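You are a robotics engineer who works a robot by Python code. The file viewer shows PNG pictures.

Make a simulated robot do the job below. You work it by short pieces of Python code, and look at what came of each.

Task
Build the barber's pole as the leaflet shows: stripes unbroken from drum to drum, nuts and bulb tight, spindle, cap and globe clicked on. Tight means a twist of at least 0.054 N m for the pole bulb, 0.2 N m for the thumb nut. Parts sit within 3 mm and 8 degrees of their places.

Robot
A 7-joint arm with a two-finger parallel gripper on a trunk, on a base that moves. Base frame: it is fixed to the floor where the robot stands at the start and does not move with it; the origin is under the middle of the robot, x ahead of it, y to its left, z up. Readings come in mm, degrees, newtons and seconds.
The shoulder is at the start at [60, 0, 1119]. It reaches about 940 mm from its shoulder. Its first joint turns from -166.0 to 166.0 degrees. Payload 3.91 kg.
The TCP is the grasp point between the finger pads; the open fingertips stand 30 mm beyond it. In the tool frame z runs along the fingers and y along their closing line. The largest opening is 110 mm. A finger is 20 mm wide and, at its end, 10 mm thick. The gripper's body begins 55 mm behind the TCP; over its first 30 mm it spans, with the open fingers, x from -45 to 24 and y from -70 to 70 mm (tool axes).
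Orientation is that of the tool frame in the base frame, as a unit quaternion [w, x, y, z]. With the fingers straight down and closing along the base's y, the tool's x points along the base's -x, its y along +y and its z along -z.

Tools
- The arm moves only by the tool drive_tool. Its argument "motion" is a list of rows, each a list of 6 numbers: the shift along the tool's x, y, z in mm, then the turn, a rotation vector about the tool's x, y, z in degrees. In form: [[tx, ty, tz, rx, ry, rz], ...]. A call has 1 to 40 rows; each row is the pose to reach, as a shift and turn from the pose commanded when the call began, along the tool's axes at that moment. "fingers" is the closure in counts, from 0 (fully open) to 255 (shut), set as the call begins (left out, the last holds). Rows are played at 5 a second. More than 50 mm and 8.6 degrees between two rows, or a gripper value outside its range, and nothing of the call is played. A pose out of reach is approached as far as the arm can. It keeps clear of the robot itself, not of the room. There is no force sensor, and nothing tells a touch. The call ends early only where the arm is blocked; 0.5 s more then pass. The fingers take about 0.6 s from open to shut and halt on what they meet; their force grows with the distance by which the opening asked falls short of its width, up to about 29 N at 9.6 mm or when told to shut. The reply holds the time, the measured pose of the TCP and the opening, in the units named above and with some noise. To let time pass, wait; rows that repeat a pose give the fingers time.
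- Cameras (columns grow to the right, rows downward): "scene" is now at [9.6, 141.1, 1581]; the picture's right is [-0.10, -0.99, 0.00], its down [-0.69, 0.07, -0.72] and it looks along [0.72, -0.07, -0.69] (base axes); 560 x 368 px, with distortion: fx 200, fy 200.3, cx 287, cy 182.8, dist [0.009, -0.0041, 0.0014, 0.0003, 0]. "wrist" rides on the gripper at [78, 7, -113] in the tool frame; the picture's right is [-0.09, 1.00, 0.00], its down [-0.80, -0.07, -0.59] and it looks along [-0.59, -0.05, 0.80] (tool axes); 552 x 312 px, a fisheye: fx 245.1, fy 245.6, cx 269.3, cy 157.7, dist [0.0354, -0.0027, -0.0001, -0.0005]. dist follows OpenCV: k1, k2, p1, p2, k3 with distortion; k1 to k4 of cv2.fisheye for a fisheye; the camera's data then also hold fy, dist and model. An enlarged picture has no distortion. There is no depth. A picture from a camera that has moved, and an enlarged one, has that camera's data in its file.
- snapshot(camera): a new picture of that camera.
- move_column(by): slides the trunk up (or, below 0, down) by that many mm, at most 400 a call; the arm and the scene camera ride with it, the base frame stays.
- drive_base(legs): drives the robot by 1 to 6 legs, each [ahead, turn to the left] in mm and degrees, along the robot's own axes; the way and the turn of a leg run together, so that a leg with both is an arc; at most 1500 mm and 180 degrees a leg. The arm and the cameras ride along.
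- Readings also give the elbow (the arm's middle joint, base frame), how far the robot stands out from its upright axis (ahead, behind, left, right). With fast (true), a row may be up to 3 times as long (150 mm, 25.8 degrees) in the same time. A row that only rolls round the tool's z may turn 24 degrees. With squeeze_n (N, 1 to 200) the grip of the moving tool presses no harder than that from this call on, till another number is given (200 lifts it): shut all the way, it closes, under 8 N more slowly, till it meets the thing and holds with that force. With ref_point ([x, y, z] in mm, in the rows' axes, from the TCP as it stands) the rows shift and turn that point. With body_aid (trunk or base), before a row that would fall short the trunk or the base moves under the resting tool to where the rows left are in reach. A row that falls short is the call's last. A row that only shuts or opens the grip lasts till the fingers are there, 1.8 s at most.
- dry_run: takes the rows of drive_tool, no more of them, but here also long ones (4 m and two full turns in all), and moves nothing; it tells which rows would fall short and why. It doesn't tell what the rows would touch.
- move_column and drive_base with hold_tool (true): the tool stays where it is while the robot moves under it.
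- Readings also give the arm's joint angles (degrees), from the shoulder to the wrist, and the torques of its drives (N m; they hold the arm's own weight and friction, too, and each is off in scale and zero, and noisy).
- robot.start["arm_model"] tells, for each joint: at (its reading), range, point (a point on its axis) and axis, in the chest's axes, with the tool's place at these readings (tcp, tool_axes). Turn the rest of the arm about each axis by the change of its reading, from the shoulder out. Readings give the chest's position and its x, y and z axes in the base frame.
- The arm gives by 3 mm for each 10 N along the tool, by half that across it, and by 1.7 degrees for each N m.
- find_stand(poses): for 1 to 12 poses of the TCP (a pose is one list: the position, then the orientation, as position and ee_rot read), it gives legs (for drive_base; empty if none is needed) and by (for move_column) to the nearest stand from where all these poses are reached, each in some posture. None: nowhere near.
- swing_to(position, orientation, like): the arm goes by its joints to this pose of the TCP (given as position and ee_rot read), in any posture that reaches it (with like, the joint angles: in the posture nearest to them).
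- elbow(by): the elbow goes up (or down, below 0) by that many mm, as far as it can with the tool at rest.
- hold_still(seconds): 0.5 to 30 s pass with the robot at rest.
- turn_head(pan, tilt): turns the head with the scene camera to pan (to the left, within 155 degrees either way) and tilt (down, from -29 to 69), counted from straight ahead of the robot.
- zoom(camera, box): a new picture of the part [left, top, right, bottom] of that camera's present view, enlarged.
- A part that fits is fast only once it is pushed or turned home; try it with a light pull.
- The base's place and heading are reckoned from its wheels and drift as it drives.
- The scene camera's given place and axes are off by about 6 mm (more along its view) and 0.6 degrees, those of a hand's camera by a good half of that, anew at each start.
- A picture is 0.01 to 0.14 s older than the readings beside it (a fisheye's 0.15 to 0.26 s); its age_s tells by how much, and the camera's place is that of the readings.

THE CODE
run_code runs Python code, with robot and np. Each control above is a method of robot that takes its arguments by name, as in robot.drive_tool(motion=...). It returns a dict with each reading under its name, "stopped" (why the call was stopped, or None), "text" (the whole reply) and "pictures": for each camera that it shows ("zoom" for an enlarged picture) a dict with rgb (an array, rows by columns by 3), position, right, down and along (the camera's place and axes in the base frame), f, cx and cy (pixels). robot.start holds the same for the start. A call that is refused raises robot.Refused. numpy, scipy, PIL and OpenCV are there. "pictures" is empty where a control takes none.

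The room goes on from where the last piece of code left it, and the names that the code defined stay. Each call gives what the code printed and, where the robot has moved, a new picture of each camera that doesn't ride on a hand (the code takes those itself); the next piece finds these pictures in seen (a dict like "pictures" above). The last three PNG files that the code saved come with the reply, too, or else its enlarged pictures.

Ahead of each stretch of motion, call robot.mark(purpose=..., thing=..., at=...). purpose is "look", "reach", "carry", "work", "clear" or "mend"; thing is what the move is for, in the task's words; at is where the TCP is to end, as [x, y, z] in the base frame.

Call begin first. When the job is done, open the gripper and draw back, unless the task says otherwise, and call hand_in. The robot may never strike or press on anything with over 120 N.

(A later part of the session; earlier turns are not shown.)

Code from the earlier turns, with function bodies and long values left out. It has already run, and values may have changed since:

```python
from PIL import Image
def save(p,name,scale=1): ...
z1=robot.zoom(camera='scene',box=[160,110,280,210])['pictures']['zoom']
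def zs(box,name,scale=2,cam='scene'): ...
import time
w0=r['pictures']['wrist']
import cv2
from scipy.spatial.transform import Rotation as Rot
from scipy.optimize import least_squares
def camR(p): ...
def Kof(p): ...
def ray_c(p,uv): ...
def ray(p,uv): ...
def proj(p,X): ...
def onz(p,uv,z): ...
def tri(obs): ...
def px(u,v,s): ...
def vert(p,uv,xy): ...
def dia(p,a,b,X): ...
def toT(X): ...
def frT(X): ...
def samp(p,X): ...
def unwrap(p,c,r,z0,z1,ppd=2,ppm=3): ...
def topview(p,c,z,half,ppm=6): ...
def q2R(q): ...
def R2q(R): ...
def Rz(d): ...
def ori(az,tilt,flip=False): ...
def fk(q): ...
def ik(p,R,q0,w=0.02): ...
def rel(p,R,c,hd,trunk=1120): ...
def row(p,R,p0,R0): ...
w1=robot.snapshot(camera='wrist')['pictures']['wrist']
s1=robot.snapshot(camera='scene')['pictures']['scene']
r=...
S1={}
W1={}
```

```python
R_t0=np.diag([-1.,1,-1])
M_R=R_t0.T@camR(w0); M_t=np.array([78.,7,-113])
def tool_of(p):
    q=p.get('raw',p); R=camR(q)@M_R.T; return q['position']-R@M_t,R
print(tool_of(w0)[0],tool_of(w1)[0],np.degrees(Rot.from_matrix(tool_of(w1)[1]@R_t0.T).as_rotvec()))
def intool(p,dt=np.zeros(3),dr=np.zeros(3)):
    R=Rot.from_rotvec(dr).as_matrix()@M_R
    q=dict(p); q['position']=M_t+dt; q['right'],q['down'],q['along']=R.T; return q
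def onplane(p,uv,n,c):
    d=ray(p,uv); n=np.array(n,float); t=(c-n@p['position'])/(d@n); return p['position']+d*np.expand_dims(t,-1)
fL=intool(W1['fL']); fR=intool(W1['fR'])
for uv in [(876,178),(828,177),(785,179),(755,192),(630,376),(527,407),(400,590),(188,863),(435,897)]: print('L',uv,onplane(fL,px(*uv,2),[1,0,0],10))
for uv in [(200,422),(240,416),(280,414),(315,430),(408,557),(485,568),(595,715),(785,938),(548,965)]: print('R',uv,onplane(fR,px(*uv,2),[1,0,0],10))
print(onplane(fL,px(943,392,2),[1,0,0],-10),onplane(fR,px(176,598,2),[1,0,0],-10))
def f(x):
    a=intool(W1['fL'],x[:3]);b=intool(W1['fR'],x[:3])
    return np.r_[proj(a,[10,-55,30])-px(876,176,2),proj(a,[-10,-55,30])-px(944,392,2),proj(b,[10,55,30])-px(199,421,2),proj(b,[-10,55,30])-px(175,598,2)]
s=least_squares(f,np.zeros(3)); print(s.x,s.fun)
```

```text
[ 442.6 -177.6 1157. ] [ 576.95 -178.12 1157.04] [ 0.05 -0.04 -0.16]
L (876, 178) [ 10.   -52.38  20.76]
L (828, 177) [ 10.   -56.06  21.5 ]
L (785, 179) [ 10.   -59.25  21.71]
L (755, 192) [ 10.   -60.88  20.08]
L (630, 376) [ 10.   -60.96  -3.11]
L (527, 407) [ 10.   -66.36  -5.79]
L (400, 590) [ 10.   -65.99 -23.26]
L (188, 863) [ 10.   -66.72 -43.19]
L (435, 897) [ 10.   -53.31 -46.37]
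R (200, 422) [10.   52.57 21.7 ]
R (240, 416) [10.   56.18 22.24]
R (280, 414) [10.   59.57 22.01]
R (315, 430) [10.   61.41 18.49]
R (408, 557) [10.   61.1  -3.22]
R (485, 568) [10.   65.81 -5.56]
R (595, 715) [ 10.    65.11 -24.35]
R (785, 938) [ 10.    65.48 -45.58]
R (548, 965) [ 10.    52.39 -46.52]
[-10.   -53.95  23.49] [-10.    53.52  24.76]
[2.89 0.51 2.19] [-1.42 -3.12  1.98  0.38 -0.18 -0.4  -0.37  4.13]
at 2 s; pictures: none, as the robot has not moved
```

```python
lib=r'''
from scipy.spatial.transform import Slerp
from scipy.ndimage import map_coordinates, gaussian_filter
from PIL import ImageDraw
PAR={'wrist':np.zeros(6),'scene':np.zeros(6)}
def wrap(p,cam):
    q=dict(p); q['cam']=cam
    q['raw']={k:toT(p[k]) for k in ('position','right','down','along')}
    q['R0']=camR(q['raw']); return q
def cor(p,P=None):
    P=PAR if P is None else P
    x=P[p['cam']]; R=p['R0']@Rot.from_rotvec(np.radians(x[3:])).as_matrix()
    q=dict(p); q['position']=p['raw']['position']+p['R0']@x[:3]
    st=p.get('st')
    if st is not None and st in P:
        y=P[st]; q['position']=q['position']+y[:3]; R=Rot.from_rotvec(np.radians(y[3:])).as_matrix()@R
    q['right'],q['down'],q['along']=R.T; return q
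def snap(cam): return wrap(robot.snapshot(camera=cam)['pictures'][cam],cam)
def zbox(cam,box): return wrap(robot.zoom(camera=cam,box=[float(b) for b in box])['pictures']['zoom'],cam)
def zat(full,X,half):
    p=cor(full); X=np.array(X,float); uv=proj(p,X); H,W=full['rgb'].shape[:2]
    h=max(half*p['f']/np.linalg.norm(X-p['position']),8)
    hx,hy=(h*1.52,h) if full['cam']=='scene' else (h,h)
    b=[max(0,uv[0]-hx),max(0,uv[1]-hy),min(W,uv[0]+hx),min(H,uv[1]+hy)]
    if b[2]-b[0]<8 or b[3]-b[1]<8: return None
    return zbox(full['cam'],[round(v) for v in b])
def here():
    w=snap('wrist'); p,R=tool_of(w); return p,R,w
def aztilt(R):
    z=R[:,2]; y=R[:,1]
    return np.array([np.degrees(np.arctan2(-y[0],y[1])),np.degrees(np.arccos(np.clip(-z[2],-1,1))),np.degrees(np.arcsin(y[2]))])
def rv(R): return np.degrees(Rot.from_matrix(R).as_rotvec())
def Rv(v): return Rot.from_rotvec(np.radians(np.array(v,float))).as_matrix()
def G(g,R,off=0.,blend=0.,v=45.):
    """waypoint: point g at tool offset off (number = along z)"""
    o=np.array([0,0,off],float) if np.ndim(off)==0 else np.array(off,float)
    return dict(p=np.array(g,float)-R@o,R=R,b=blend,v=v)
def plan(wps,p0=None,R0=None,acc=14.,wmax=8.0):
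    p0=CMD['p'] if p0 is None else p0; R0=CMD['R'] if R0 is None else R0
    W=[dict(p=p0,R=R0,b=0,v=0)]+list(wps); n=len(W)
    def lerp(A,B,t): return (A[0]+(B[0]-A[0])*t, A[1]@Rv(rv(A[1].T@B[1])*t))
    def dist(A,B): return max(np.linalg.norm(B[0]-A[0]),np.linalg.norm(rv(A[1].T@B[1]))*45/wmax)
    K=[(w['p'],w['R']) for w in W]; L=[max(dist(K[i],K[i+1]),1e-6) for i in range(n-1)]
    b=[0]*n
    for i in range(1,n-1):
        b[i]=min(W[i]['b'],L[i-1]*(0.5 if i>1 else 0.95),L[i]*(0.5 if i<n-2 else 0.95))
    pts=[K[0]];vs=[W[1]['v']]
    for i in range(n-1):
        t0=b[i]/L[i];t1=1-b[i+1]/L[i]; m=max(1,int(L[i]*(t1-t0)/1.5))
        for t in np.linspace(t0,t1,m+1)[1:]: pts.append(lerp(K[i],K[i+1],t)); vs.append(W[i+1]['v'])
        if i<n-2 and b[i+1]>0:
            A=lerp(K[i],K[i+1],t1);C=lerp(K[i+1],K[i+2],b[i+1]/L[i+1]); m=max(2,int(b[i+1]*2/1.5))
            for t in np.linspace(0,1,m+1)[1:]:
                pts.append(lerp(lerp(A,K[i+1],t),lerp(K[i+1],C,t),t)); vs.append(W[i+1]['v']*(1-t)+W[i+2]['v']*t)
        elif i<n-2: vs[-1]=min(vs[-1],W[i+2]['v'],6)
    ds=np.array([dist(pts[i],pts[i+1]) for i in range(len(pts)-1)])+1e-9; v=np.array(vs,float); v[0]=min(v[0],4);v[-1]=min(v[-1],3)
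    for i in range(1,len(v)): v[i]=min(v[i],np.sqrt(v[i-1]**2+2*acc*ds[i-1]))
    for i in range(len(v)-2,-1,-1): v[i]=min(v[i],np.sqrt(v[i+1]**2+2*acc*ds[i]))
    T=np.r_[0,np.cumsum(2*ds/(v[1:]+v[:-1]))]; N=max(1,int(np.ceil(T[-1]-1e-6))); out=[]
    for t in np.linspace(0,T[-1],N+1)[1:]:
        i=min(np.searchsorted(T,t,side='right')-1,len(ds)-1); out.append(lerp(pts[i],pts[i+1],(t-T[i])/(T[i+1]-T[i])))
    return out
def cnt(w): return int(round(np.clip(255*(1-w/110.),0,255)))
LOG=[]
def play(path,width=None,quiet=False,**kw):
    global LAST,WP
    if width is not None: kw['fingers']=cnt(width)
    nch=int(np.ceil(len(path)/40)); sz=int(np.ceil(len(path)/nch))
    for i in range(0,len(path),sz):
        ch=path[i:i+sz]
        r=robot.drive_tool(motion=[row(p,R,CMD['p'],CMD['R']) for p,R in ch],**kw)
        CMD['p'],CMD['R']=ch[-1][0].copy(),ch[-1][1].copy(); LAST=r
        if r['stopped']: break
    p,R,WP=here()
    LOG.append((r['t'],CMD['p'].copy(),CMD['R'].copy(),p,R,r['joint angles'],r['joint torques'],r['grip_width']))
    if r['stopped']: print('STOPPED',r['text'])
    if not quiet: print('t %.1f rows %d'%(r['t'],len(path)),'tcp',p,'azt',aztilt(R),'err',p-CMD['p'],rv(R@CMD['R'].T),'grip',r['grip_width'],'\n   q',r['joint angles'],'tau',r['joint torques'],'trunk',r['trunk travel left (down, up)'][1])
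    return r
def go(wps,width=None,**kw): return play(plan(wps),width,**kw)
def grip(width,**kw): return play([(CMD['p'],CMD['R'])],width,**kw)
def dry(path):
    k=int(np.ceil(len(path)/40)); pp=path[::-1][::k][::-1]
    return robot.dry_run(motion=[row(p,R,CMD['p'],CMD['R']) for p,R in pp])['text']
def mark(purpose,thing,p): robot.mark(purpose=purpose,thing=thing,at=[float(round(x,1)) for x in frT(p['p'] if isinstance(p,dict) else p)])
def boxpts(lo,hi,st=4.):
    g=[np.linspace(l,h,max(2,int((h-l)/st)+1)) for l,h in zip(lo,hi)]
    X=np.stack(np.meshgrid(*g,indexing='ij'),-1); m=np.zeros(X.shape[:3],bool)
    m[[0,-1]]=1;m[:,[0,-1]]=1;m[:,:,[0,-1]]=1; return X[m]
def cylpts(r,z0,z1,st=5.):
    a=np.linspace(0,2*np.pi,max(8,int(2*np.pi*r/st)),endpoint=False); z=np.linspace(z0,z1,max(2,int((z1-z0)/st)+1))
    A,Z=np.meshgrid(a,z); return np.c_[r*np.cos(A.ravel()),r*np.sin(A.ravel()),Z.ravel()]
HB={'body':np.vstack([boxpts([-45,-70,-85],[24,70,-55]),boxpts([-50,-70,-125],[30,70,-85])]),'cam':boxpts([30,-15,-133],[96,29,-95]),'wrist':cylpts(52,-255,-125,6)}
def hand(w):
    h=dict(HB); f=np.vstack([boxpts([-10,w/2,0],[10,w/2+10,30],2.5),boxpts([-10,w/2,-55],[10,w/2+15,0],2.5)])
    h['fing']=np.vstack([f,f*[1,-1,1]]); return h
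OBS={}
def sdist(o,X):
    if o[0]=='cyl':
        _,u,v,r,z0,z1=o; a=np.hypot(X[:,0]-u,X[:,1]-v)-r; b=np.maximum(z0-X[:,2],X[:,2]-z1)
        return np.hypot(np.maximum(a,0),np.maximum(b,0))+np.minimum(np.maximum(a,b),0)
    if o[0]=='box':
        lo,hi=np.array(o[1]),np.array(o[2]); Y=X if len(o)<4 else (X-o[4])@o[3]
        q=np.maximum(lo-Y,Y-hi); return np.linalg.norm(np.maximum(q,0),axis=1)+np.minimum(q.max(1),0)
def check(path,w,held=None,skip=(),lim=20,p0=None):
    h=hand(w)
    if held is not None: h['held']=held
    res={}; prev=(CMD['p'],CMD['R']) if p0 is None else p0
    for i,(p,R) in enumerate(path):
        m=max(1,int(max(np.linalg.norm(p-prev[0])/10,np.linalg.norm(rv(prev[1].T@R))/3)))
        for t in np.linspace(0,1,m+1)[1:]:
            pp=prev[0]+(p-prev[0])*t; RR=prev[1]@Rv(rv(prev[1].T@R)*t)
            for hn,hp in h.items():
                X=hp@RR.T+pp
                for on,o in OBS.items():
                    if on in skip: continue
                    if sdist(o,X.mean(0)[None])[0]>150+lim: continue
                    d=sdist(o,X).min()
                    if d<res.get((hn,on),(lim,))[0]: res[(hn,on)]=(round(float(d),1),i)
        prev=(p,R)
    print('rows',len(path),'clear:',', '.join('%s-%s %.1f@%d'%(k[0],k[1],v[0],v[1]) for k,v in sorted(res.items(),key=lambda kv:kv[1])))
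'''
open('lib1.py','w').write(lib); exec(lib)
for d_,c_ in ((S1,'scene'),(W1,'wrist')):
    for k in list(d_): d_[k]=wrap(d_[k],c_)
p,R,WP=here(); CMD={'p':p.copy(),'R':R.copy()}; print(p,aztilt(R))
# leaflet corners
sa=wrap(z1,'scene')
for nm,a_,b_ in [('BL',(306,672),None),('BR',(905,445),None)]:
    print(nm,onz(cor(sa),px(*a_,2),869))
sb=cor(S1['leaf2']); Image.open('e.png').save('z1.png')
```

```text
[ 452.54 -399.76 1157.04] [-24.46   0.06   0.05]
BL [841.84 223.59 869.  ]
BR [ 851.13 -203.54  869.  ]
at 2 s; pictures: z1.png
```

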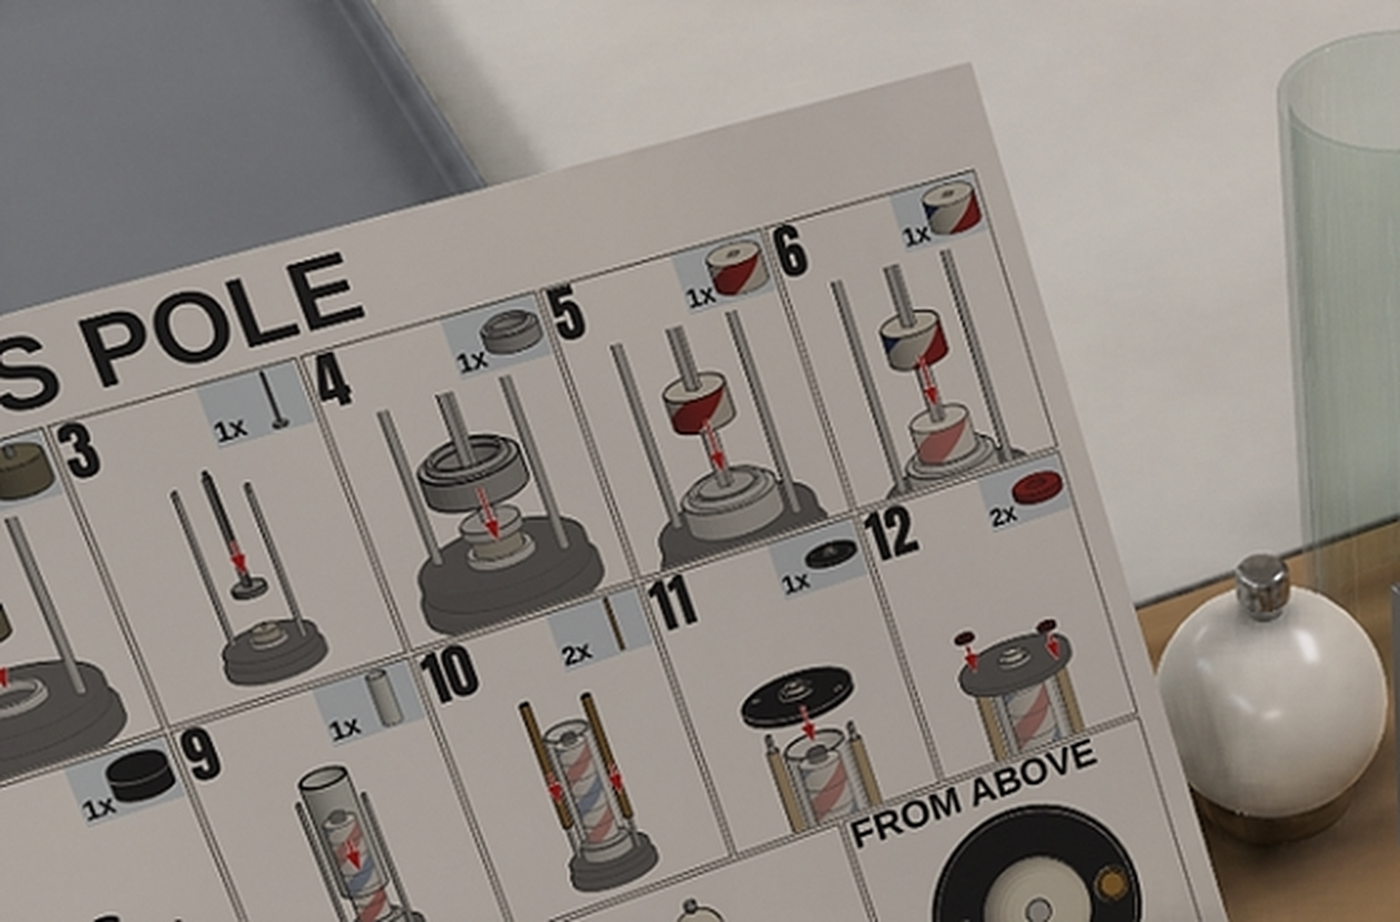

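```python
TR,e=tri([(cor(sa),px(785,43,2)),(cor(S1['leaf2']),px(970,63,2.5))]); print(TR,e)
ZT=867.
OBS.update(table=('box',(516,-1100,830),(1030,229,ZT)),base=('cyl',638,-293,78,ZT,ZT+36),rodL=('cyl',638,-235,4,ZT,1175),rodR=('cyl',638,-351,4,ZT,1175),
 spindle=('cyl',766,-227,7,ZT,1078),spdisc=('cyl',766,-227,26,ZT,876),collar=('cyl',788,-334,44,ZT,902),bulb=('cyl',793,-166,18,ZT,920),globe=('cyl',916,-249,40,ZT,966),
 glass=('cyl',965,-330,41,ZT,1093),plate=('cyl',615,-114,72,ZT,882),socket=('cyl',615,-114,20,ZT,899),motor=('cyl',752,-99,21,ZT,892),
 sl1=('box',(747,-58,885),(762,192,901)),sl2=('box',(787,-56,885),(802,192,901)),cap=('cyl',556,-14,13,ZT,882),w1=('cyl',556,97,11,ZT,871),w2=('cyl',556,42,11,ZT,871),n1=('cyl',556,200,14,ZT,887),n2=('cyl',556,150,14,ZT,887),
 dFL=('cyl',619.5,187.5,28,ZT,900),dFM=('cyl',619.5,111.5,28,ZT,900),dFR=('cyl',622,18,28,ZT,900),dBL=('cyl',695.5,187.5,28,ZT,900),dBM=('cyl',695.5,111.5,28,ZT,900),dBR=('cyl',695.5,35.5,28,ZT,900),
 station=('box',(940,-1100,ZT),(1040,-385,990)))
ln=np.degrees(np.arctan2(TR[0]-849,TR[2]-869)); print('lean',ln)
OBS['leaflet']=('box',(-3,-206,0),(25,226,np.hypot(TR[0]-849,TR[2]-869)),Rv([0,ln,0]),np.array([846,0,869.]))
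wA=G([510,-300,1085],ori(0,25))
path=plan([wA]); check(path,110); print(dry(path))
mark('reach','motor',wA)
play(path,60)
WA={'full':WP}
WA['ring']=zat(WP,[638,-293,900],90); WA['plate']=zat(WP,[615,-114,880],85); WA['motor']=zat(WP,[760,-150,890],80); WA['collar']=zat(WP,[790,-300,890],90)
WA['dr']=zat(WP,[620,40,890],70)
save(WP,'w.png',2); save(WA['ring'],'z1.png',2); save(WA['plate'],'z2.png',2)
```

```text
[1001.58 -205.11 1121.01] [0.34 0.34]
lean 31.192678632305515
rows 8 clear: 
every row is in reach
t 3.5 rows 8 tcp [ 507.6  -300.77 1085.37] azt [-0.28 25.1  -0.1 ] err [-2.4  -0.77  0.37] [-0.1  -0.1  -0.28] grip 59.3 
   q [8.7, 3.1, -9.0, 133.1, 36.1, 29.4, -71.3] tau [-0.2, -10.33, 0.86, -7.42, 0.34, -0.3, 0.01] trunk 46.0
at 4 s; pictures: scene, w.png, z1.png, z2.png
```

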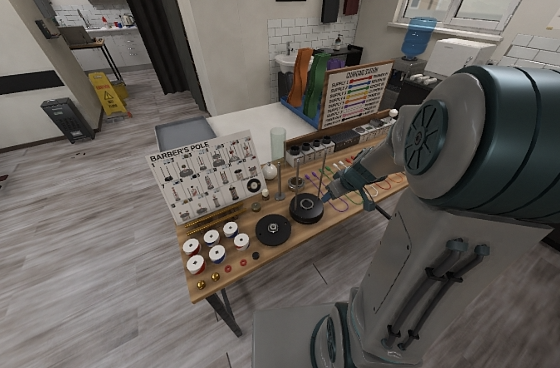

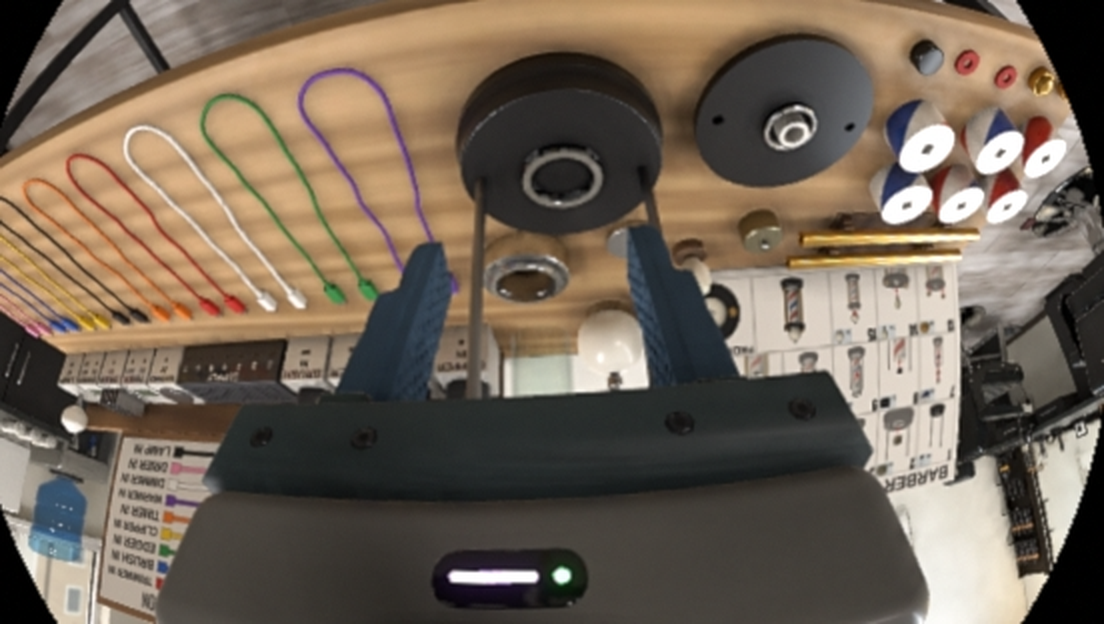

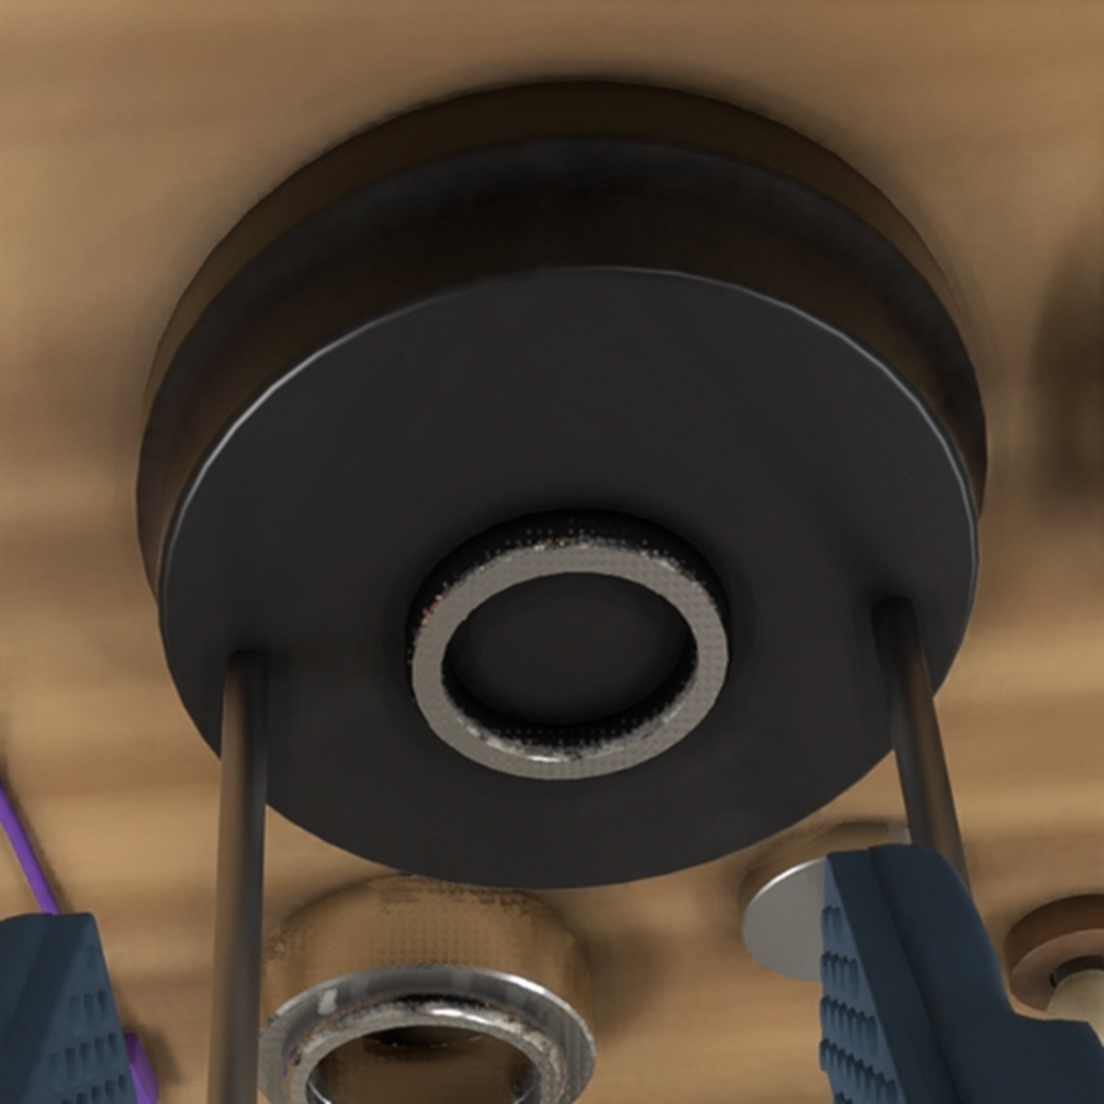

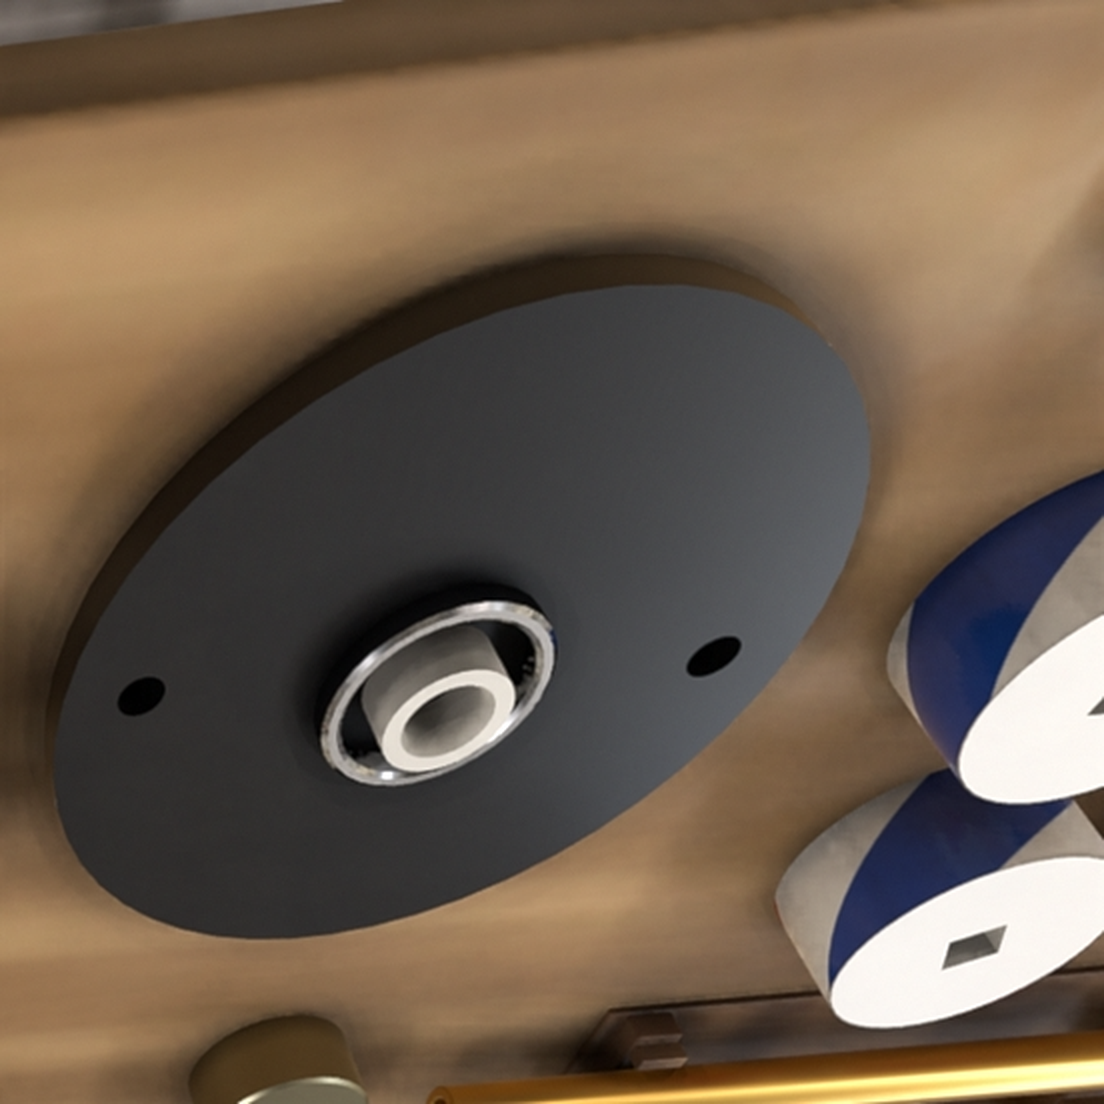

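```python
print(LAST['text'])
for k,v in WA.items(): print(k,tool_of(v)[0],v['age_s'])
p,R,w=here(); print(p,aztilt(R),w['age_s'])
print(np.abs(w['rgb'].astype(int)-WP['rgb']).mean())
print(toT(LAST['position']), toT(seen['scene']['position']))
```

```text
t: 3.5
position: [587.4, -63.1, 1085.4]
ee_rot: [0.213, -0.204, 0.955, 0.045]
grip_width: 59.3
joint angles: [8.7, 3.1, -9.0, 133.1, 36.1, 29.4, -71.3]
joint torques: [-0.2, -10.33, 0.86, -7.42, 0.34, -0.3, 0.01]
elbow: [252.4, -16.0, 1495.8]
joints allow a turn about the tool's z of: [240.0, -100.0]
trunk travel left (down, up): [-564.0, 46.0]
robot x, y, heading: [137.1, -3.2, -0.1]
stands out: [488.0, 250.0, 258.0, 258.0]
chest position: [137.3, 0.5, 1119.2]
chest axes: [[1.0, -0.0023, -0.0001], [0.0023, 1.0, -0.0001], [0.0001, 0.0001, 1.0]]
head pan, tilt: [-5.9, 43.8]
full [ 507.6  -300.77 1085.37] 0.174
ring [ 507.6  -300.77 1085.37] 0.174
plate [ 507.6  -300.77 1085.37] 0.174
motor [ 507.6  -300.77 1085.37] 0.174
collar [ 507.6  -300.77 1085.37] 0.174
dr [ 507.6  -300.77 1085.37] 0.174
[ 507.6  -300.77 1085.37] [-0.28 25.1  -0.1 ] 0.174
10.347829957884306
[ 509.39 -299.23 1085.4 ] [ 190.9    68.73 1581.  ]
at 4 s; pictures: none, as the robot has not moved
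```

```python
w2=snap('wrist')
a,b,c=[x['rgb'].astype(np.float32) for x in (WP,w,w2)]
print(a.mean(),b.mean(),c.mean(),np.abs(b-c).mean())
g=lambda x:x.mean(2)[20:190,60:500].copy()
print(cv2.phaseCorrelate(g(a),g(b)),cv2.phaseCorrelate(g(b),g(c)))
Image.fromarray(np.vstack([a,b,np.clip(128+4*(a-b),0,255)]).astype(np.uint8)).save('z1.png')
```

```text
101.206406 111.53981 100.36196 11.192805
((-0.0014030142606600293, 0.00040560818527524134), 0.9996702576625495) ((0.00771729035301405, 0.005878891247903084), 0.9986410245542173)
at 4 s; pictures: z1.png
```

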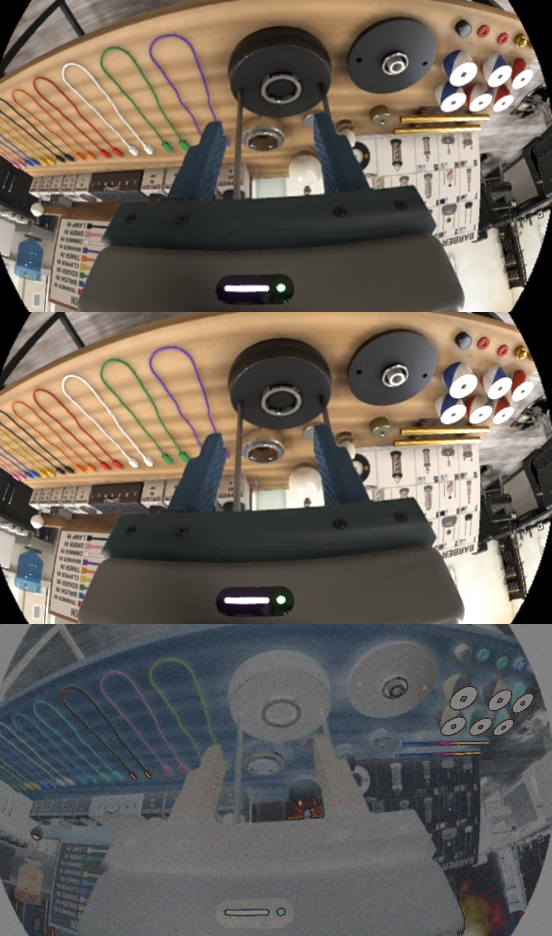

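```python
r=robot.hold_still(seconds=0.5)
p,R,w3=here(); print(r['t'],toT(r['position']),r['joint angles'],p,aztilt(R),w3['age_s'])
print(cv2.phaseCorrelate(g(a),g(w3['rgb'].astype(np.float32))))
zr=zat(w3,[638,-293,900],90)
h=lambda x:x['rgb'].astype(np.float32).mean(2)[30:400].copy()
print(zr['cx'],zr['cy'],WA['ring']['cx'],WA['ring']['cy'],zr['f'],WA['ring']['f'],cv2.phaseCorrelate(h(zr),h(WA['ring'])))
print(snap('scene')['raw']['position'])
```

```text
4.0 [ 509.13 -299.33 1085.7 ] [8.7, 3.1, -9.0, 133.0, 36.1, 29.5, -71.3] [ 507.41 -301.05 1085.72] [-0.32 25.13 -0.07] 0.185
((-0.4319851418466669, -1.2887745645783752), 0.9855367595531322)
236.0 600.9 236.0 600.9 950.8 950.8 ((0.49410959465114956, 0.6387492790811677), 0.24354455947875978)
[ 190.67   68.72 1581.  ]
at 4 s; pictures: scene, 104_zoom.png
```

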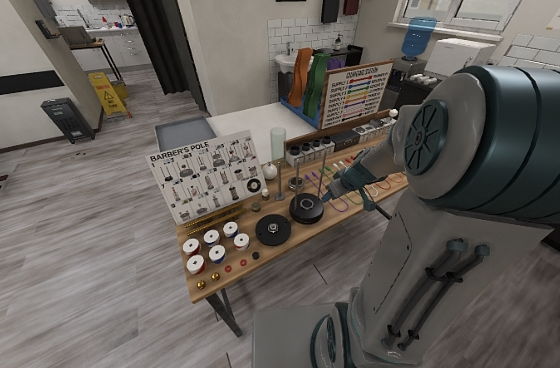

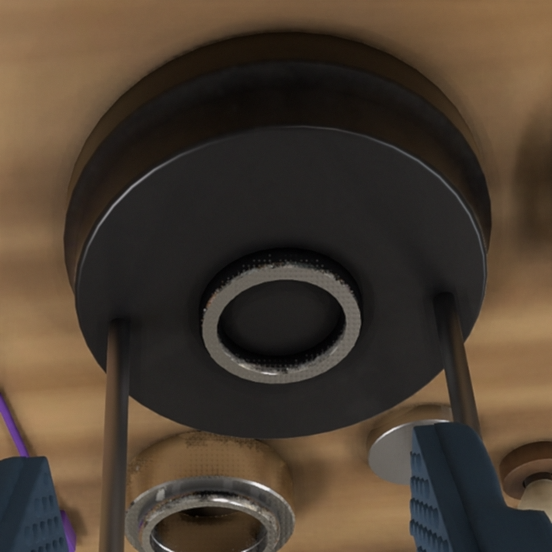

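```python
lib=r'''
def basis(n):
    n=np.array(n,float); n=n/np.linalg.norm(n); a=np.cross([0,1,0],n) if abs(n[1])<0.9 else np.cross(n,[1,0,0]); a/=np.linalg.norm(a); return a,np.cross(n,a),n
def circ(c,r,a,n=(0,0,1)):
    e1,e2,_=basis(n); a=np.radians(a); return np.array(c,float)+r*(np.outer(np.cos(a),e1)+np.outer(np.sin(a),e2))
def silh(c,n,r,h,side,cam):
    n=np.array(n,float);n=n/np.linalg.norm(n); d=cam-np.array(c,float); d=d-n*(d@n); D=np.linalg.norm(d); d/=D; s=np.cross(n,d); k=r/D
    return np.array(c,float)+np.outer(h,n)+r*(k*d+side*np.sqrt(1-k*k)*s)
def facing(p,c,n=(0,0,1)):
    e1,e2,_=basis(n); d=cor(p)['position']-np.array(c[:3]); return np.degrees(np.arctan2(d@e2,d@e1))
def fimg(p):
    if 'fl' not in p: p['fl']=gaussian_filter((p['rgb'].astype(np.float32)/255)**2.2,(0.6,0.6,0))**(1/2.2)*255 if LIN else gaussian_filter(p['rgb'].astype(np.float32),(0.6,0.6,0))
    return p['fl']
LIN=False
class E:
    """edge set: fn(P,t,campos)->3D points; pol: +1 brighter along the outward normal (away from ref), -1 darker, 0 any"""
    def __init__(s,p,fn,t,pol=0,ref=None,thr=4.,w=1.,name='',ch=None):
        s.p,s.fn,s.t,s.pol,s.ref,s.thr,s.w,s.name,s.ch=p,fn,np.array(t,float),pol,ref,thr,w,name,ch; s.ok=np.zeros(len(s.t),bool); s.fixed=False
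    def search(s,P,rng):
        q=cor(s.p,P); X=s.fn(P,s.t,q['position']); uv=proj(q,X); tg=proj(q,s.fn(P,s.t+0.05,q['position']))-uv
        n=np.c_[tg[:,1],-tg[:,0]]; n/=np.linalg.norm(n,axis=1,keepdims=True)+1e-12
        if s.ref is not None:
            c=proj(q,s.ref(P,s.t)); n*=np.sign(((uv-c)*n).sum(1))[:,None]
        sc=q['f']/max(np.mean((X-q['position'])@q['along']),1); rp=max(rng*sc,1.5)
        d=np.arange(-rp-1,rp+1.01,0.25); im=fimg(s.p); H,W=im.shape[:2]; tt=np.c_[-n[:,1],n[:,0]]
        pr=0
        for o in (-1,0,1):
            xy=uv[:,None]+o*tt[:,None]+d[None,:,None]*n[:,None]
            pr=pr+np.stack([map_coordinates(im[...,k],[xy[...,1],xy[...,0]],order=1,mode='nearest') for k in range(3)],-1)/3
        gr=pr[:,8:]-pr[:,:-8]; dd=d[4:-4]
        if s.ch is not None: g_=gr@np.array(s.ch,float)*(s.pol or 1); g_=g_ if s.pol else np.abs(g_)
        else: g_=np.linalg.norm(gr,axis=2)/1.732 if s.pol==0 else gr.mean(2)*s.pol
        i=np.argmax(g_*(1-0.3*(dd/rp)**2),1); pk=g_[np.arange(len(i)),i]
        wg=np.clip(g_-0.6*pk[:,None],0,None)*(np.abs(dd[None]-dd[i][:,None])<2.5); off=(wg*dd).sum(1)/(wg.sum(1)+1e-9)
        s.e=uv+off[:,None]*n; s.n=n; s.sc=sc
        s.ok=(pk>s.thr)&(i>0)&(i<len(dd)-1)&(s.e[:,0]>3)&(s.e[:,0]<W-4)&(s.e[:,1]>3)&(s.e[:,1]<H-4)&((X-q['position'])@q['along']>0)
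        if 'mask' in s.p:
            ij=np.clip(np.round(s.e).astype(int),0,[W-1,H-1]); s.ok&=s.p['mask'][ij[:,1],ij[:,0]]
    def res(s,P,q=None):
        if not s.ok.any(): return np.zeros(0)
        q=cor(s.p,P) if q is None else q
        return ((proj(q,s.fn(P,s.t[s.ok],q['position']))-s.e[s.ok])*s.n[s.ok]).sum(1)*s.w
class Pt:
    def __init__(s,p,fn,uv,w=1.,name=''): s.p,s.fn,s.uv,s.w,s.name=p,fn,np.array(uv,float),w,name; s.fixed=True
    def res(s,P,q=None): return ((proj(cor(s.p,P) if q is None else q,s.fn(P))-s.uv)*s.w).ravel()
def solve(Es,free,P=None,rngs=(3,1.5,0.8),prior=None,fs=0.5,verbose=True):
    P=PAR if P is None else P
    fr=[(k,np.arange(len(P[k]))) if isinstance(k,str) else (k[0],np.array(k[1])) for k in free]
    for k,_ in fr: P[k]=np.array(P[k],float)
    def put(x):
        i=0
        for k,ix in fr: P[k][ix]=x[i:i+len(ix)]; i+=len(ix)
    def f(x):
        put(x); C={}; out=[]
        for e in Es:
            if id(e.p) not in C: C[id(e.p)]=cor(e.p,P)
            out.append(e.res(P,C[id(e.p)]))
        if prior: out.append(np.atleast_1d(prior(P)))
        return np.concatenate(out)
    for rg in rngs:
        for e in Es:
            if not e.fixed and rg is not None: e.search(P,rg)
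        x0=np.concatenate([P[k][ix] for k,ix in fr])
        s=least_squares(lambda d:f(x0+d),np.zeros(len(x0)),loss='soft_l1' if (rg or 0)>1.2 else 'cauchy',f_scale=fs,diff_step=None,max_nfev=25,x_scale='jac'); put(x0+s.x)
    J=s.jac; sd=np.sqrt(np.abs(np.diag(np.linalg.pinv(J.T@J))))*0.5; i=0; SD={}
    for k,ix in fr:
        SD[k]=sd[i:i+len(ix)]; i+=len(ix)
        if verbose: print(k,P[k],'sd',SD[k])
    if verbose: print('n',len(s.fun),'med|r|',np.median(np.abs(s.fun)).round(3))
    return s
def report(Es,P=None):
    P=PAR if P is None else P
    for e in Es:
        r=e.res(P)/e.w
        if len(r): print(e.name,len(r),'mean %.2f mad %.2f'%(np.median(r),np.median(np.abs(r))),end=' | ')
    print()
def draw(p,Es=(),extra=(),scale=2,P=None,gain=1.,rot=False):
    P=PAR if P is None else P
    a=p['rgb']
    if gain!=1: a=(255*(a/255.)**(1/gain)).astype(np.uint8)
    im=Image.fromarray(a); im=im.resize((int(im.width*scale),int(im.height*scale)),Image.LANCZOS); D=ImageDraw.Draw(im); q=cor(p,P)
    T=lambda uv:(np.array(uv)+.5)*scale-.5
    for e in Es:
        if e.p is not p: continue
        if isinstance(e,Pt):
            for x,y in T(proj(q,e.fn(P))).reshape(-1,2): D.ellipse([x-3,y-3,x+3,y+3],outline=(0,255,0))
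            continue
        for x,y in T(proj(q,e.fn(P,e.t,q['position']))): D.ellipse([x-1,y-1,x+1,y+1],fill=(0,255,0))
        if e.ok.any():
            for x,y in T(e.e[e.ok]): D.point([x,y],fill=(255,0,255)); D.point([x+1,y],fill=(255,0,255))
    for X in extra:
        for x,y in T(proj(q,np.array(X,float).reshape(-1,3))): D.ellipse([x-1,y-1,x+1,y+1],fill=(0,255,255))
    return im.rotate(180) if rot else im
def sheet(ims,name,cols=2,w=700):
    ims=[i.resize((w,int(i.height*w/i.width)),Image.LANCZOS) if i.width!=w else i for i in ims]
    rows=[ims[i:i+cols] for i in range(0,len(ims),cols)]; S=Image.new('RGB',(w*min(cols,len(ims)),sum(max(i.height for i in r) for r in rows))); y=0
    for r in rows:
        for j,i in enumerate(r): S.paste(i,(j*w,y))
        y+=max(i.height for i in r)
    S.save(name)
def Ecirc(p,cf,rf,a0=0,a1=360,n=None,pol=0,nf=None,**kw):
    nf=nf or (lambda P:(0,0,1)); n=n or max(6,int(abs(a1-a0)/6))
    return E(p,lambda P,t,c:circ(cf(P),rf(P),t,nf(P)),np.linspace(a0,a1,n,endpoint=(a1-a0)!=360),pol,lambda P,t:np.array(cf(P),float),**kw)
def Esil(p,cf,rf,h0,h1,side,n=20,pol=0,nf=None,**kw):
    nf=nf or (lambda P:(0,0,1))
    return E(p,lambda P,t,c:silh(cf(P),nf(P),rf(P),t,side,c),np.linspace(h0,h1,n),pol,lambda P,t:np.array(cf(P),float)+np.outer(t,np.array(nf(P))/np.linalg.norm(nf(P))),**kw)
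def Eline(p,af,bf,t0=0.1,t1=0.9,n=12,pol=0,ref=None,**kw):
    return E(p,lambda P,t,c:np.array(af(P))+np.outer(t/10,np.array(bf(P))-np.array(af(P))),np.linspace(t0*10,t1*10,n),pol,ref,**kw)
def handmask(p,w):
    q=cor(p); tp,tR=tool_of(WP if p['cam']=='scene' else p); H,W=p['rgb'].shape[:2]; m=np.ones((H,W),np.uint8)
    bx=[([-45,-72,-85],[26,72,-53])]
    for s_ in (1,-1): bx+=[([-12,s_*(w/2-2.5),-4],[12,s_*(w/2+11),31]),([-12,s_*(w/2-2.5),-55],[12,s_*(w/2+16),1])]
    for lo,hi in bx:
        X=np.array([[x,y,z] for x in (lo[0],hi[0]) for y in (lo[1],hi[1]) for z in (lo[2],hi[2])])@tR.T+tp
        cv2.fillConvexPoly(m,cv2.convexHull(np.clip(proj(q,X),-3e4,3e4).astype(np.int32)),0)
    p['mask']=m>0; return p
'''
open('lib2.py','w').write(lib); exec(lib)
WA['dr2']=zat(w3,[660,110,890],90)
for k,v in WA.items():
    if k!='full' and v is not None: handmask(v,59.3); v['st']='sA'
for k,v in W1.items(): handmask(v,110); v['st']='s1'
PAR.update(sA=np.zeros(6),s1=np.zeros(6),
 dFL=np.array([619.5,187.5]),dFM=np.array([619.5,111.5]),dFR=np.array([622,18.]),dBL=np.array([695.5,187.5]),dBM=np.array([695.5,111.5]),dBR=np.array([695.5,35.5]),drum=np.array([28,899.5]),
 plate=np.array([615,-114,882,72.]),sock=np.array([898,11.5,7.]),ph=np.array([57.5,-2.5,4.3]),ring=np.array([637,-293,908,21.3,26.5]),btop=np.array([902,72.]),mot=np.array([752,-99,891,20.5]),
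 w1=np.array([556,97.]),w2=np.array([556,42.]),wash=np.array([871,11,4.3]))
def c3(k,z): return lambda P:[P[k][0],P[k][1],z(P) if callable(z) else z]
def hole(s_): return lambda P:[P['plate'][0]-s_*P['ph'][0]*np.sin(np.radians(P['ph'][1])),P['plate'][1]+s_*P['ph'][0]*np.cos(np.radians(P['ph'][1])),P['plate'][2]]
def inview(p,X,m=10):
    uv=proj(cor(p),np.array(X,float)); H,W=p['rgb'].shape[:2]; return m<uv[0]<W-m and m<uv[1]<H-m
def world_edges(p,nm,skip=()):
    Es=[]
    for k in ['dFL','dFM','dFR','dBL','dBM','dBR']:
        cf=c3(k,lambda P:P['drum'][1])
        if k not in skip and inview(p,cf(PAR)): Es.append(Ecirc(p,cf,lambda P:P['drum'][0],pol=-1,thr=15,n=36,name=nm+k))
    for k in ['w1','w2']:
        cf=c3(k,lambda P:P['wash'][0])
        if k not in skip and inview(p,cf(PAR)): Es.append(Ecirc(p,cf,lambda P:P['wash'][2],pol=1,ch=(1,-1,0),n=16,name=nm+k))
    if 'plate' not in skip:
        for s_ in (1,-1):
            if inview(p,hole(s_)(PAR)): Es.append(Ecirc(p,hole(s_),lambda P:P['ph'][2],pol=1,n=20,name=nm+'ph%d'%s_))
        cf=c3('plate',lambda P:P['sock'][0])
        if inview(p,cf(PAR)):
            Es.append(Ecirc(p,cf,lambda P:P['sock'][2],pol=1,n=20,thr=10,name=nm+'sockI')); Es.append(Ecirc(p,cf,lambda P:P['sock'][1],pol=-1,n=20,thr=10,name=nm+'sockO'))
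            f_=facing(p,cf(PAR)); Es.append(Ecirc(p,lambda P:P['plate'][:3],lambda P:P['plate'][3],f_+110,f_+250,pol=1,name=nm+'plate'))
    cf=lambda P:P['ring'][:3]
    if 'ring' not in skip and inview(p,cf(PAR)):
        f_=facing(p,cf(PAR)); Es.append(Ecirc(p,cf,lambda P:P['ring'][3],f_-70,f_+70,pol=1,thr=10,name=nm+'ringI')); Es.append(Ecirc(p,cf,lambda P:P['ring'][4],f_+110,f_+250,pol=-1,thr=10,name=nm+'ringO'))
    cf=lambda P:P['mot'][:3]
    if 'mot' not in skip and inview(p,cf(PAR)): Es.append(Ecirc(p,cf,lambda P:P['mot'][3],n=40,name=nm+'mot'))
    return Es
ES=[]
for nm,p in [('Sp',S1['pole']),('Spl',S1['plate']),('Sd',S1['drums']),('1R',W1['fR']),('1p',W1['parts']),('Ar',WA['ring']),('Ap',WA['plate']),('Am',WA['motor']),('Ad',WA['dr']),('Ad2',WA['dr2'])]: ES+=world_edges(p,nm)
sheet([draw(p,ES,scale=1.27) for p in (S1['pole'],S1['drums'],W1['parts'],WA['ring'],WA['plate'],WA['dr2'])],'z1.png',3,600)
```

```text
at 4 s; pictures: z1.png
```

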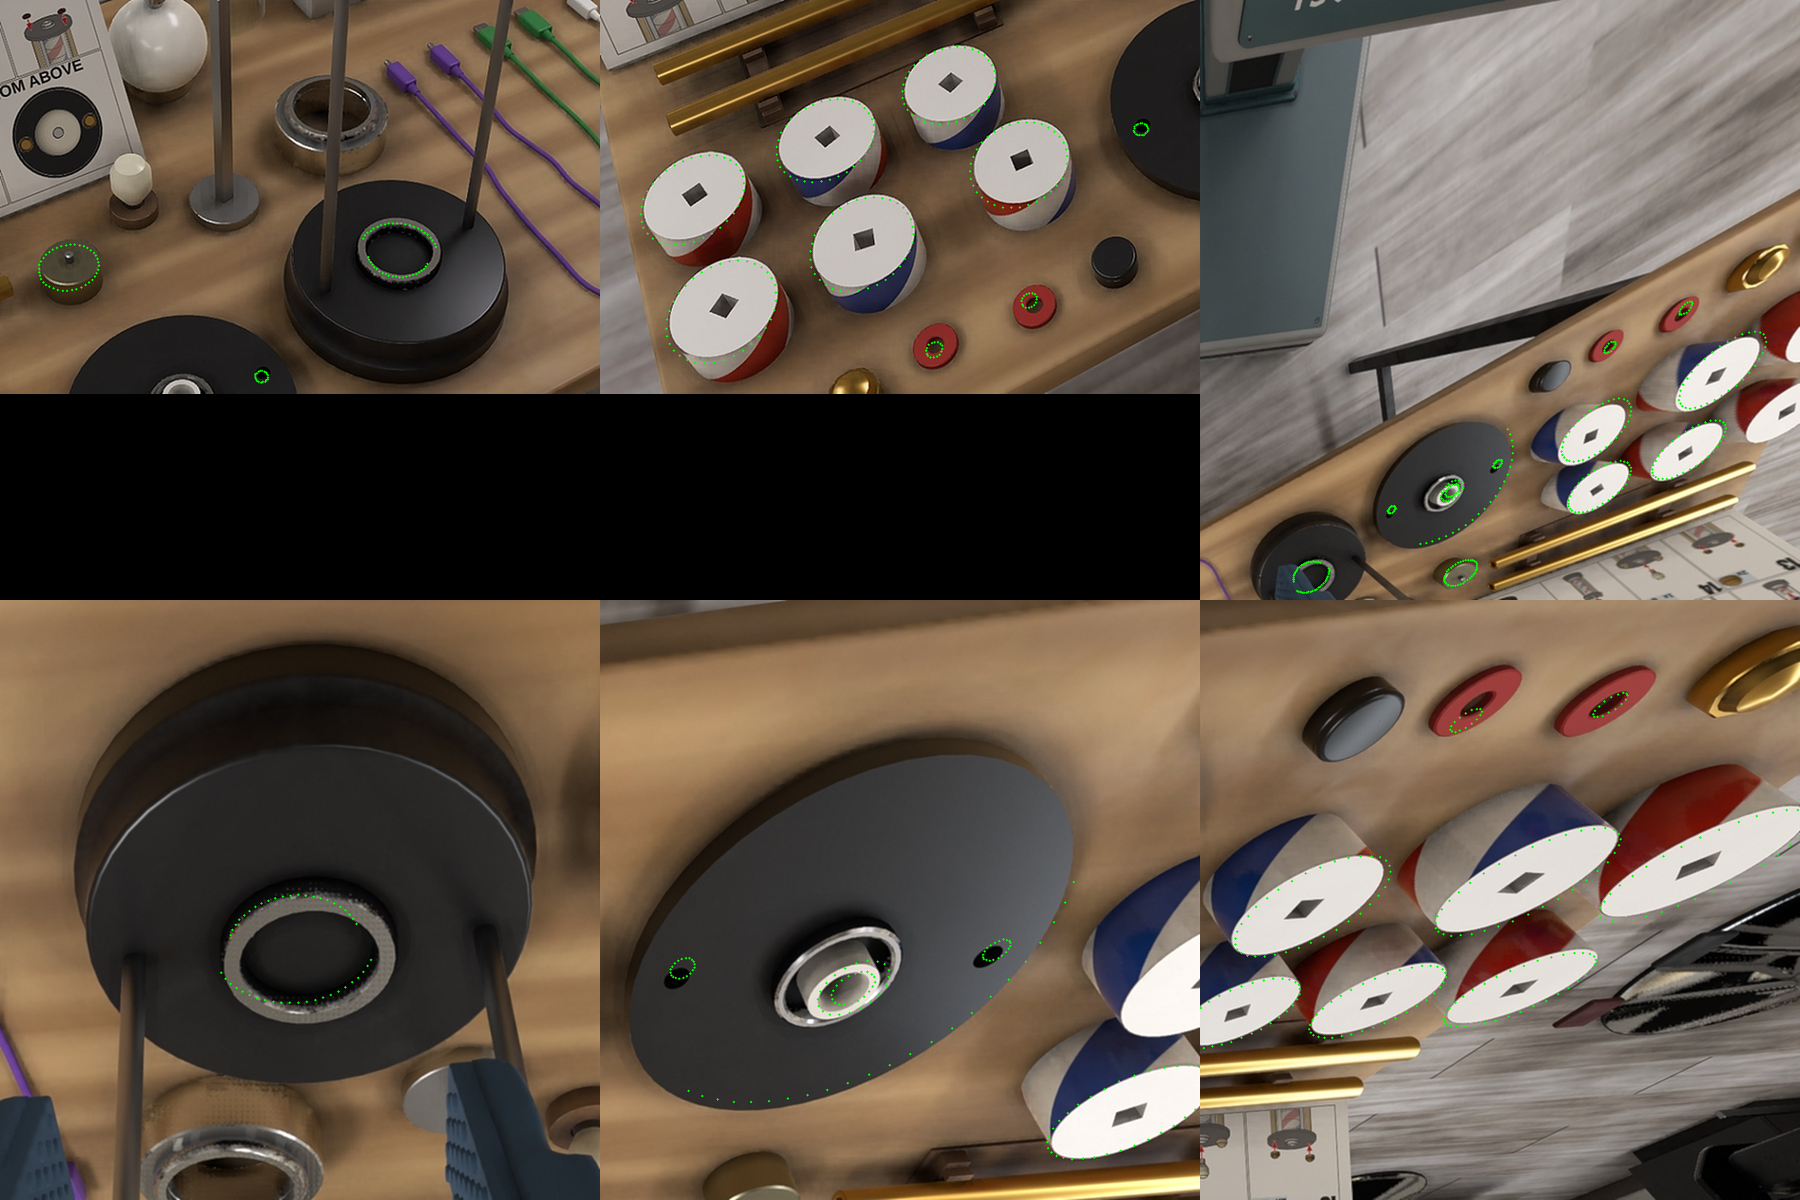

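```python
PAR['ring'][:2]=[640,-293]; PAR['w2'][:]=[551.5,42]; PAR['plate'][1]=-115
objs=['dFL','dFM','dFR','dBL','dBM','dBR','drum','plate','sock','ph','ring','mot','w1','w2','wash']
def pri(P,st=('s1','sA'),k=1.):
    return np.r_[P['wrist'][:3]/3*.5,P['wrist'][3:]/.35*.5,P['scene'][:3]/6*.5,P['scene'][3:]/.6*.5,np.concatenate([np.r_[P[s][:3]/.5,P[s][3:]/.05] for s in st])*.5*k]
t0=time.time()
s=solve(ES,objs+['wrist','scene'],rngs=(5,4,2,1),prior=pri); print(time.time()-t0)
report(ES)
sheet([draw(p,ES,scale=1.27) for p in (S1['pole'],S1['drums'],W1['parts'],WA['ring'],WA['plate'],WA['dr2'])],'z1.png',3,600)
```

```text
dFL [620.14 182.26] sd [0.8  3.31]
dFM [619.57 107.14] sd [0.78 3.25]
dFR [622.07  13.34] sd [0.8 3.2]
dBL [695.59 181.85] sd [0.84 3.33]
dBM [695.07 106.51] sd [0.84 3.28]
dBR [694.55  31.22] sd [0.86 3.24]
drum [ 27.44 892.88] sd [0.06 3.02]
plate [ 615.65 -118.08  875.     73.2 ] sd [0.84 3.15 3.02 0.16]
sock [888.81  11.96   8.34] sd [3.02 0.06 0.05]
ph [57.46 -2.68  4.56] sd [0.11 0.09 0.03]
ring [ 632.81 -293.17  908.43   22.6    27.85] sd [0.96 3.13 3.03 0.11 0.12]
mot [ 753.88 -104.46  883.97   20.82] sd [0.99 3.19 3.03 0.05]
w1 [556.64  93.02] sd [0.75 3.23]
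w2 [550.13  38.26] sd [0.75 3.2 ]
wash [865.88 588.23   4.35] sd [3.03 0.   0.03]
wrist [ 0.52 -4.   -3.73  0.58 -1.11  0.41] sd [3.04 2.61 1.92 0.04 0.07 0.05]
scene [-4.18  8.09  6.78  0.16  0.47 -0.02] sd [3.25 3.06 2.01 0.08 0.1  0.06]
n 1623 med|r| 0.206
109.67060208320618
Spph-1 20 mean -0.01 mad 0.24 | SpringI 23 mean 0.08 mad 0.11 | SpringO 23 mean -0.03 mad 0.05 | Spmot 39 mean 0.06 mad 0.12 | SpldFM 14 mean 0.14 mad 0.22 | SpldFR 36 mean 0.10 mad 0.26 | SpldBR 36 mean 0.03 mad 0.09 | Splph1 20 mean -0.08 mad 0.09 | Splph-1 20 mean 0.01 mad 0.11 | SplsockI 20 mean 0.05 mad 0.11 | SplsockO 20 mean 0.05 mad 0.13 | Splplate 22 mean -0.05 mad 0.15 | Splmot 38 mean -0.08 mad 0.17 | SddFL 36 mean 0.09 mad 0.19 | SddFM 36 mean -0.07 mad 0.25 | SddFR 36 mean 0.05 mad 0.07 | SddBL 36 mean 0.05 mad 0.13 | SddBM 36 mean -0.03 mad 0.11 | SddBR 36 mean 0.06 mad 0.11 | Sdw1 16 mean -0.05 mad 0.11 | Sdw2 16 mean -0.06 mad 0.09 | Sdph1 20 mean -0.03 mad 0.27 | 1Rph-1 20 mean -0.04 mad 0.12 | 1RringI 8 mean 0.25 mad 0.25 | 1RringO 5 mean 0.03 mad 0.06 | 1pdFM 36 mean -0.12 mad 0.33 | 1pdFR 36 mean -0.16 mad 0.21 | 1pdBM 36 mean -0.11 mad 0.24 | 1pdBR 36 mean -0.11 mad 0.31 | 1pw1 16 mean 0.09 mad 0.57 | 1pw2 16 mean 0.16 mad 0.38 | 1pph1 20 mean 0.43 mad 0.43 | 1pph-1 20 mean 0.51 mad 0.51 | 1psockI 20 mean 0.46 mad 0.46 | 1psockO 20 mean -0.31 mad 0.34 | 1pplate 19 mean 0.45 mad 0.48 | 1pringI 8 mean 0.01 mad 0.05 | 1pringO 4 mean 0.20 mad 0.20 | 1pmot 40 mean 0.16 mad 0.62 | ArringI 23 mean -0.09 mad 0.15 | ArringO 23 mean 0.03 mad 0.11 | ApdBR 28 mean -0.09 mad 0.34 | Apph1 20 mean 0.02 mad 0.07 | Apph-1 20 mean -0.03 mad 0.20 | ApsockI 20 mean -0.13 mad 0.13 | ApsockO 19 mean 0.06 mad 0.09 | Applate 19 mean -0.02 mad 0.06 | Ammot 40 mean -0.06 mad 0.16 | AddFM 36 mean -0.08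 mad 0.22 | AddFR 36 mean -0.03 mad 0.20 | AddBL 36 mean -0.02 mad 0.22 | AddBM 36 mean -0.10 mad 0.25 | AddBR 36 mean -0.22 mad 0.24 | Adw1 16 mean 0.08 mad 0.21 | Adw2 16 mean -0.06 mad 0.19 | Ad2dFL 31 mean -0.07 mad 0.41 | Ad2dFM 36 mean -0.35 mad 1.17 | Ad2dFR 34 mean 0.17 mad 1.51 | Ad2dBL 36 mean 0.13 mad 1.18 | Ad2dBM 35 mean 0.17 mad 1.31 | Ad2dBR 17 mean 1.38 mad 1.39 | Ad2w1 14 mean 0.00 mad 1.10 | Ad2w2 13 mean -0.11 mad 1.15 |
at 4 s; pictures: z1.png
```

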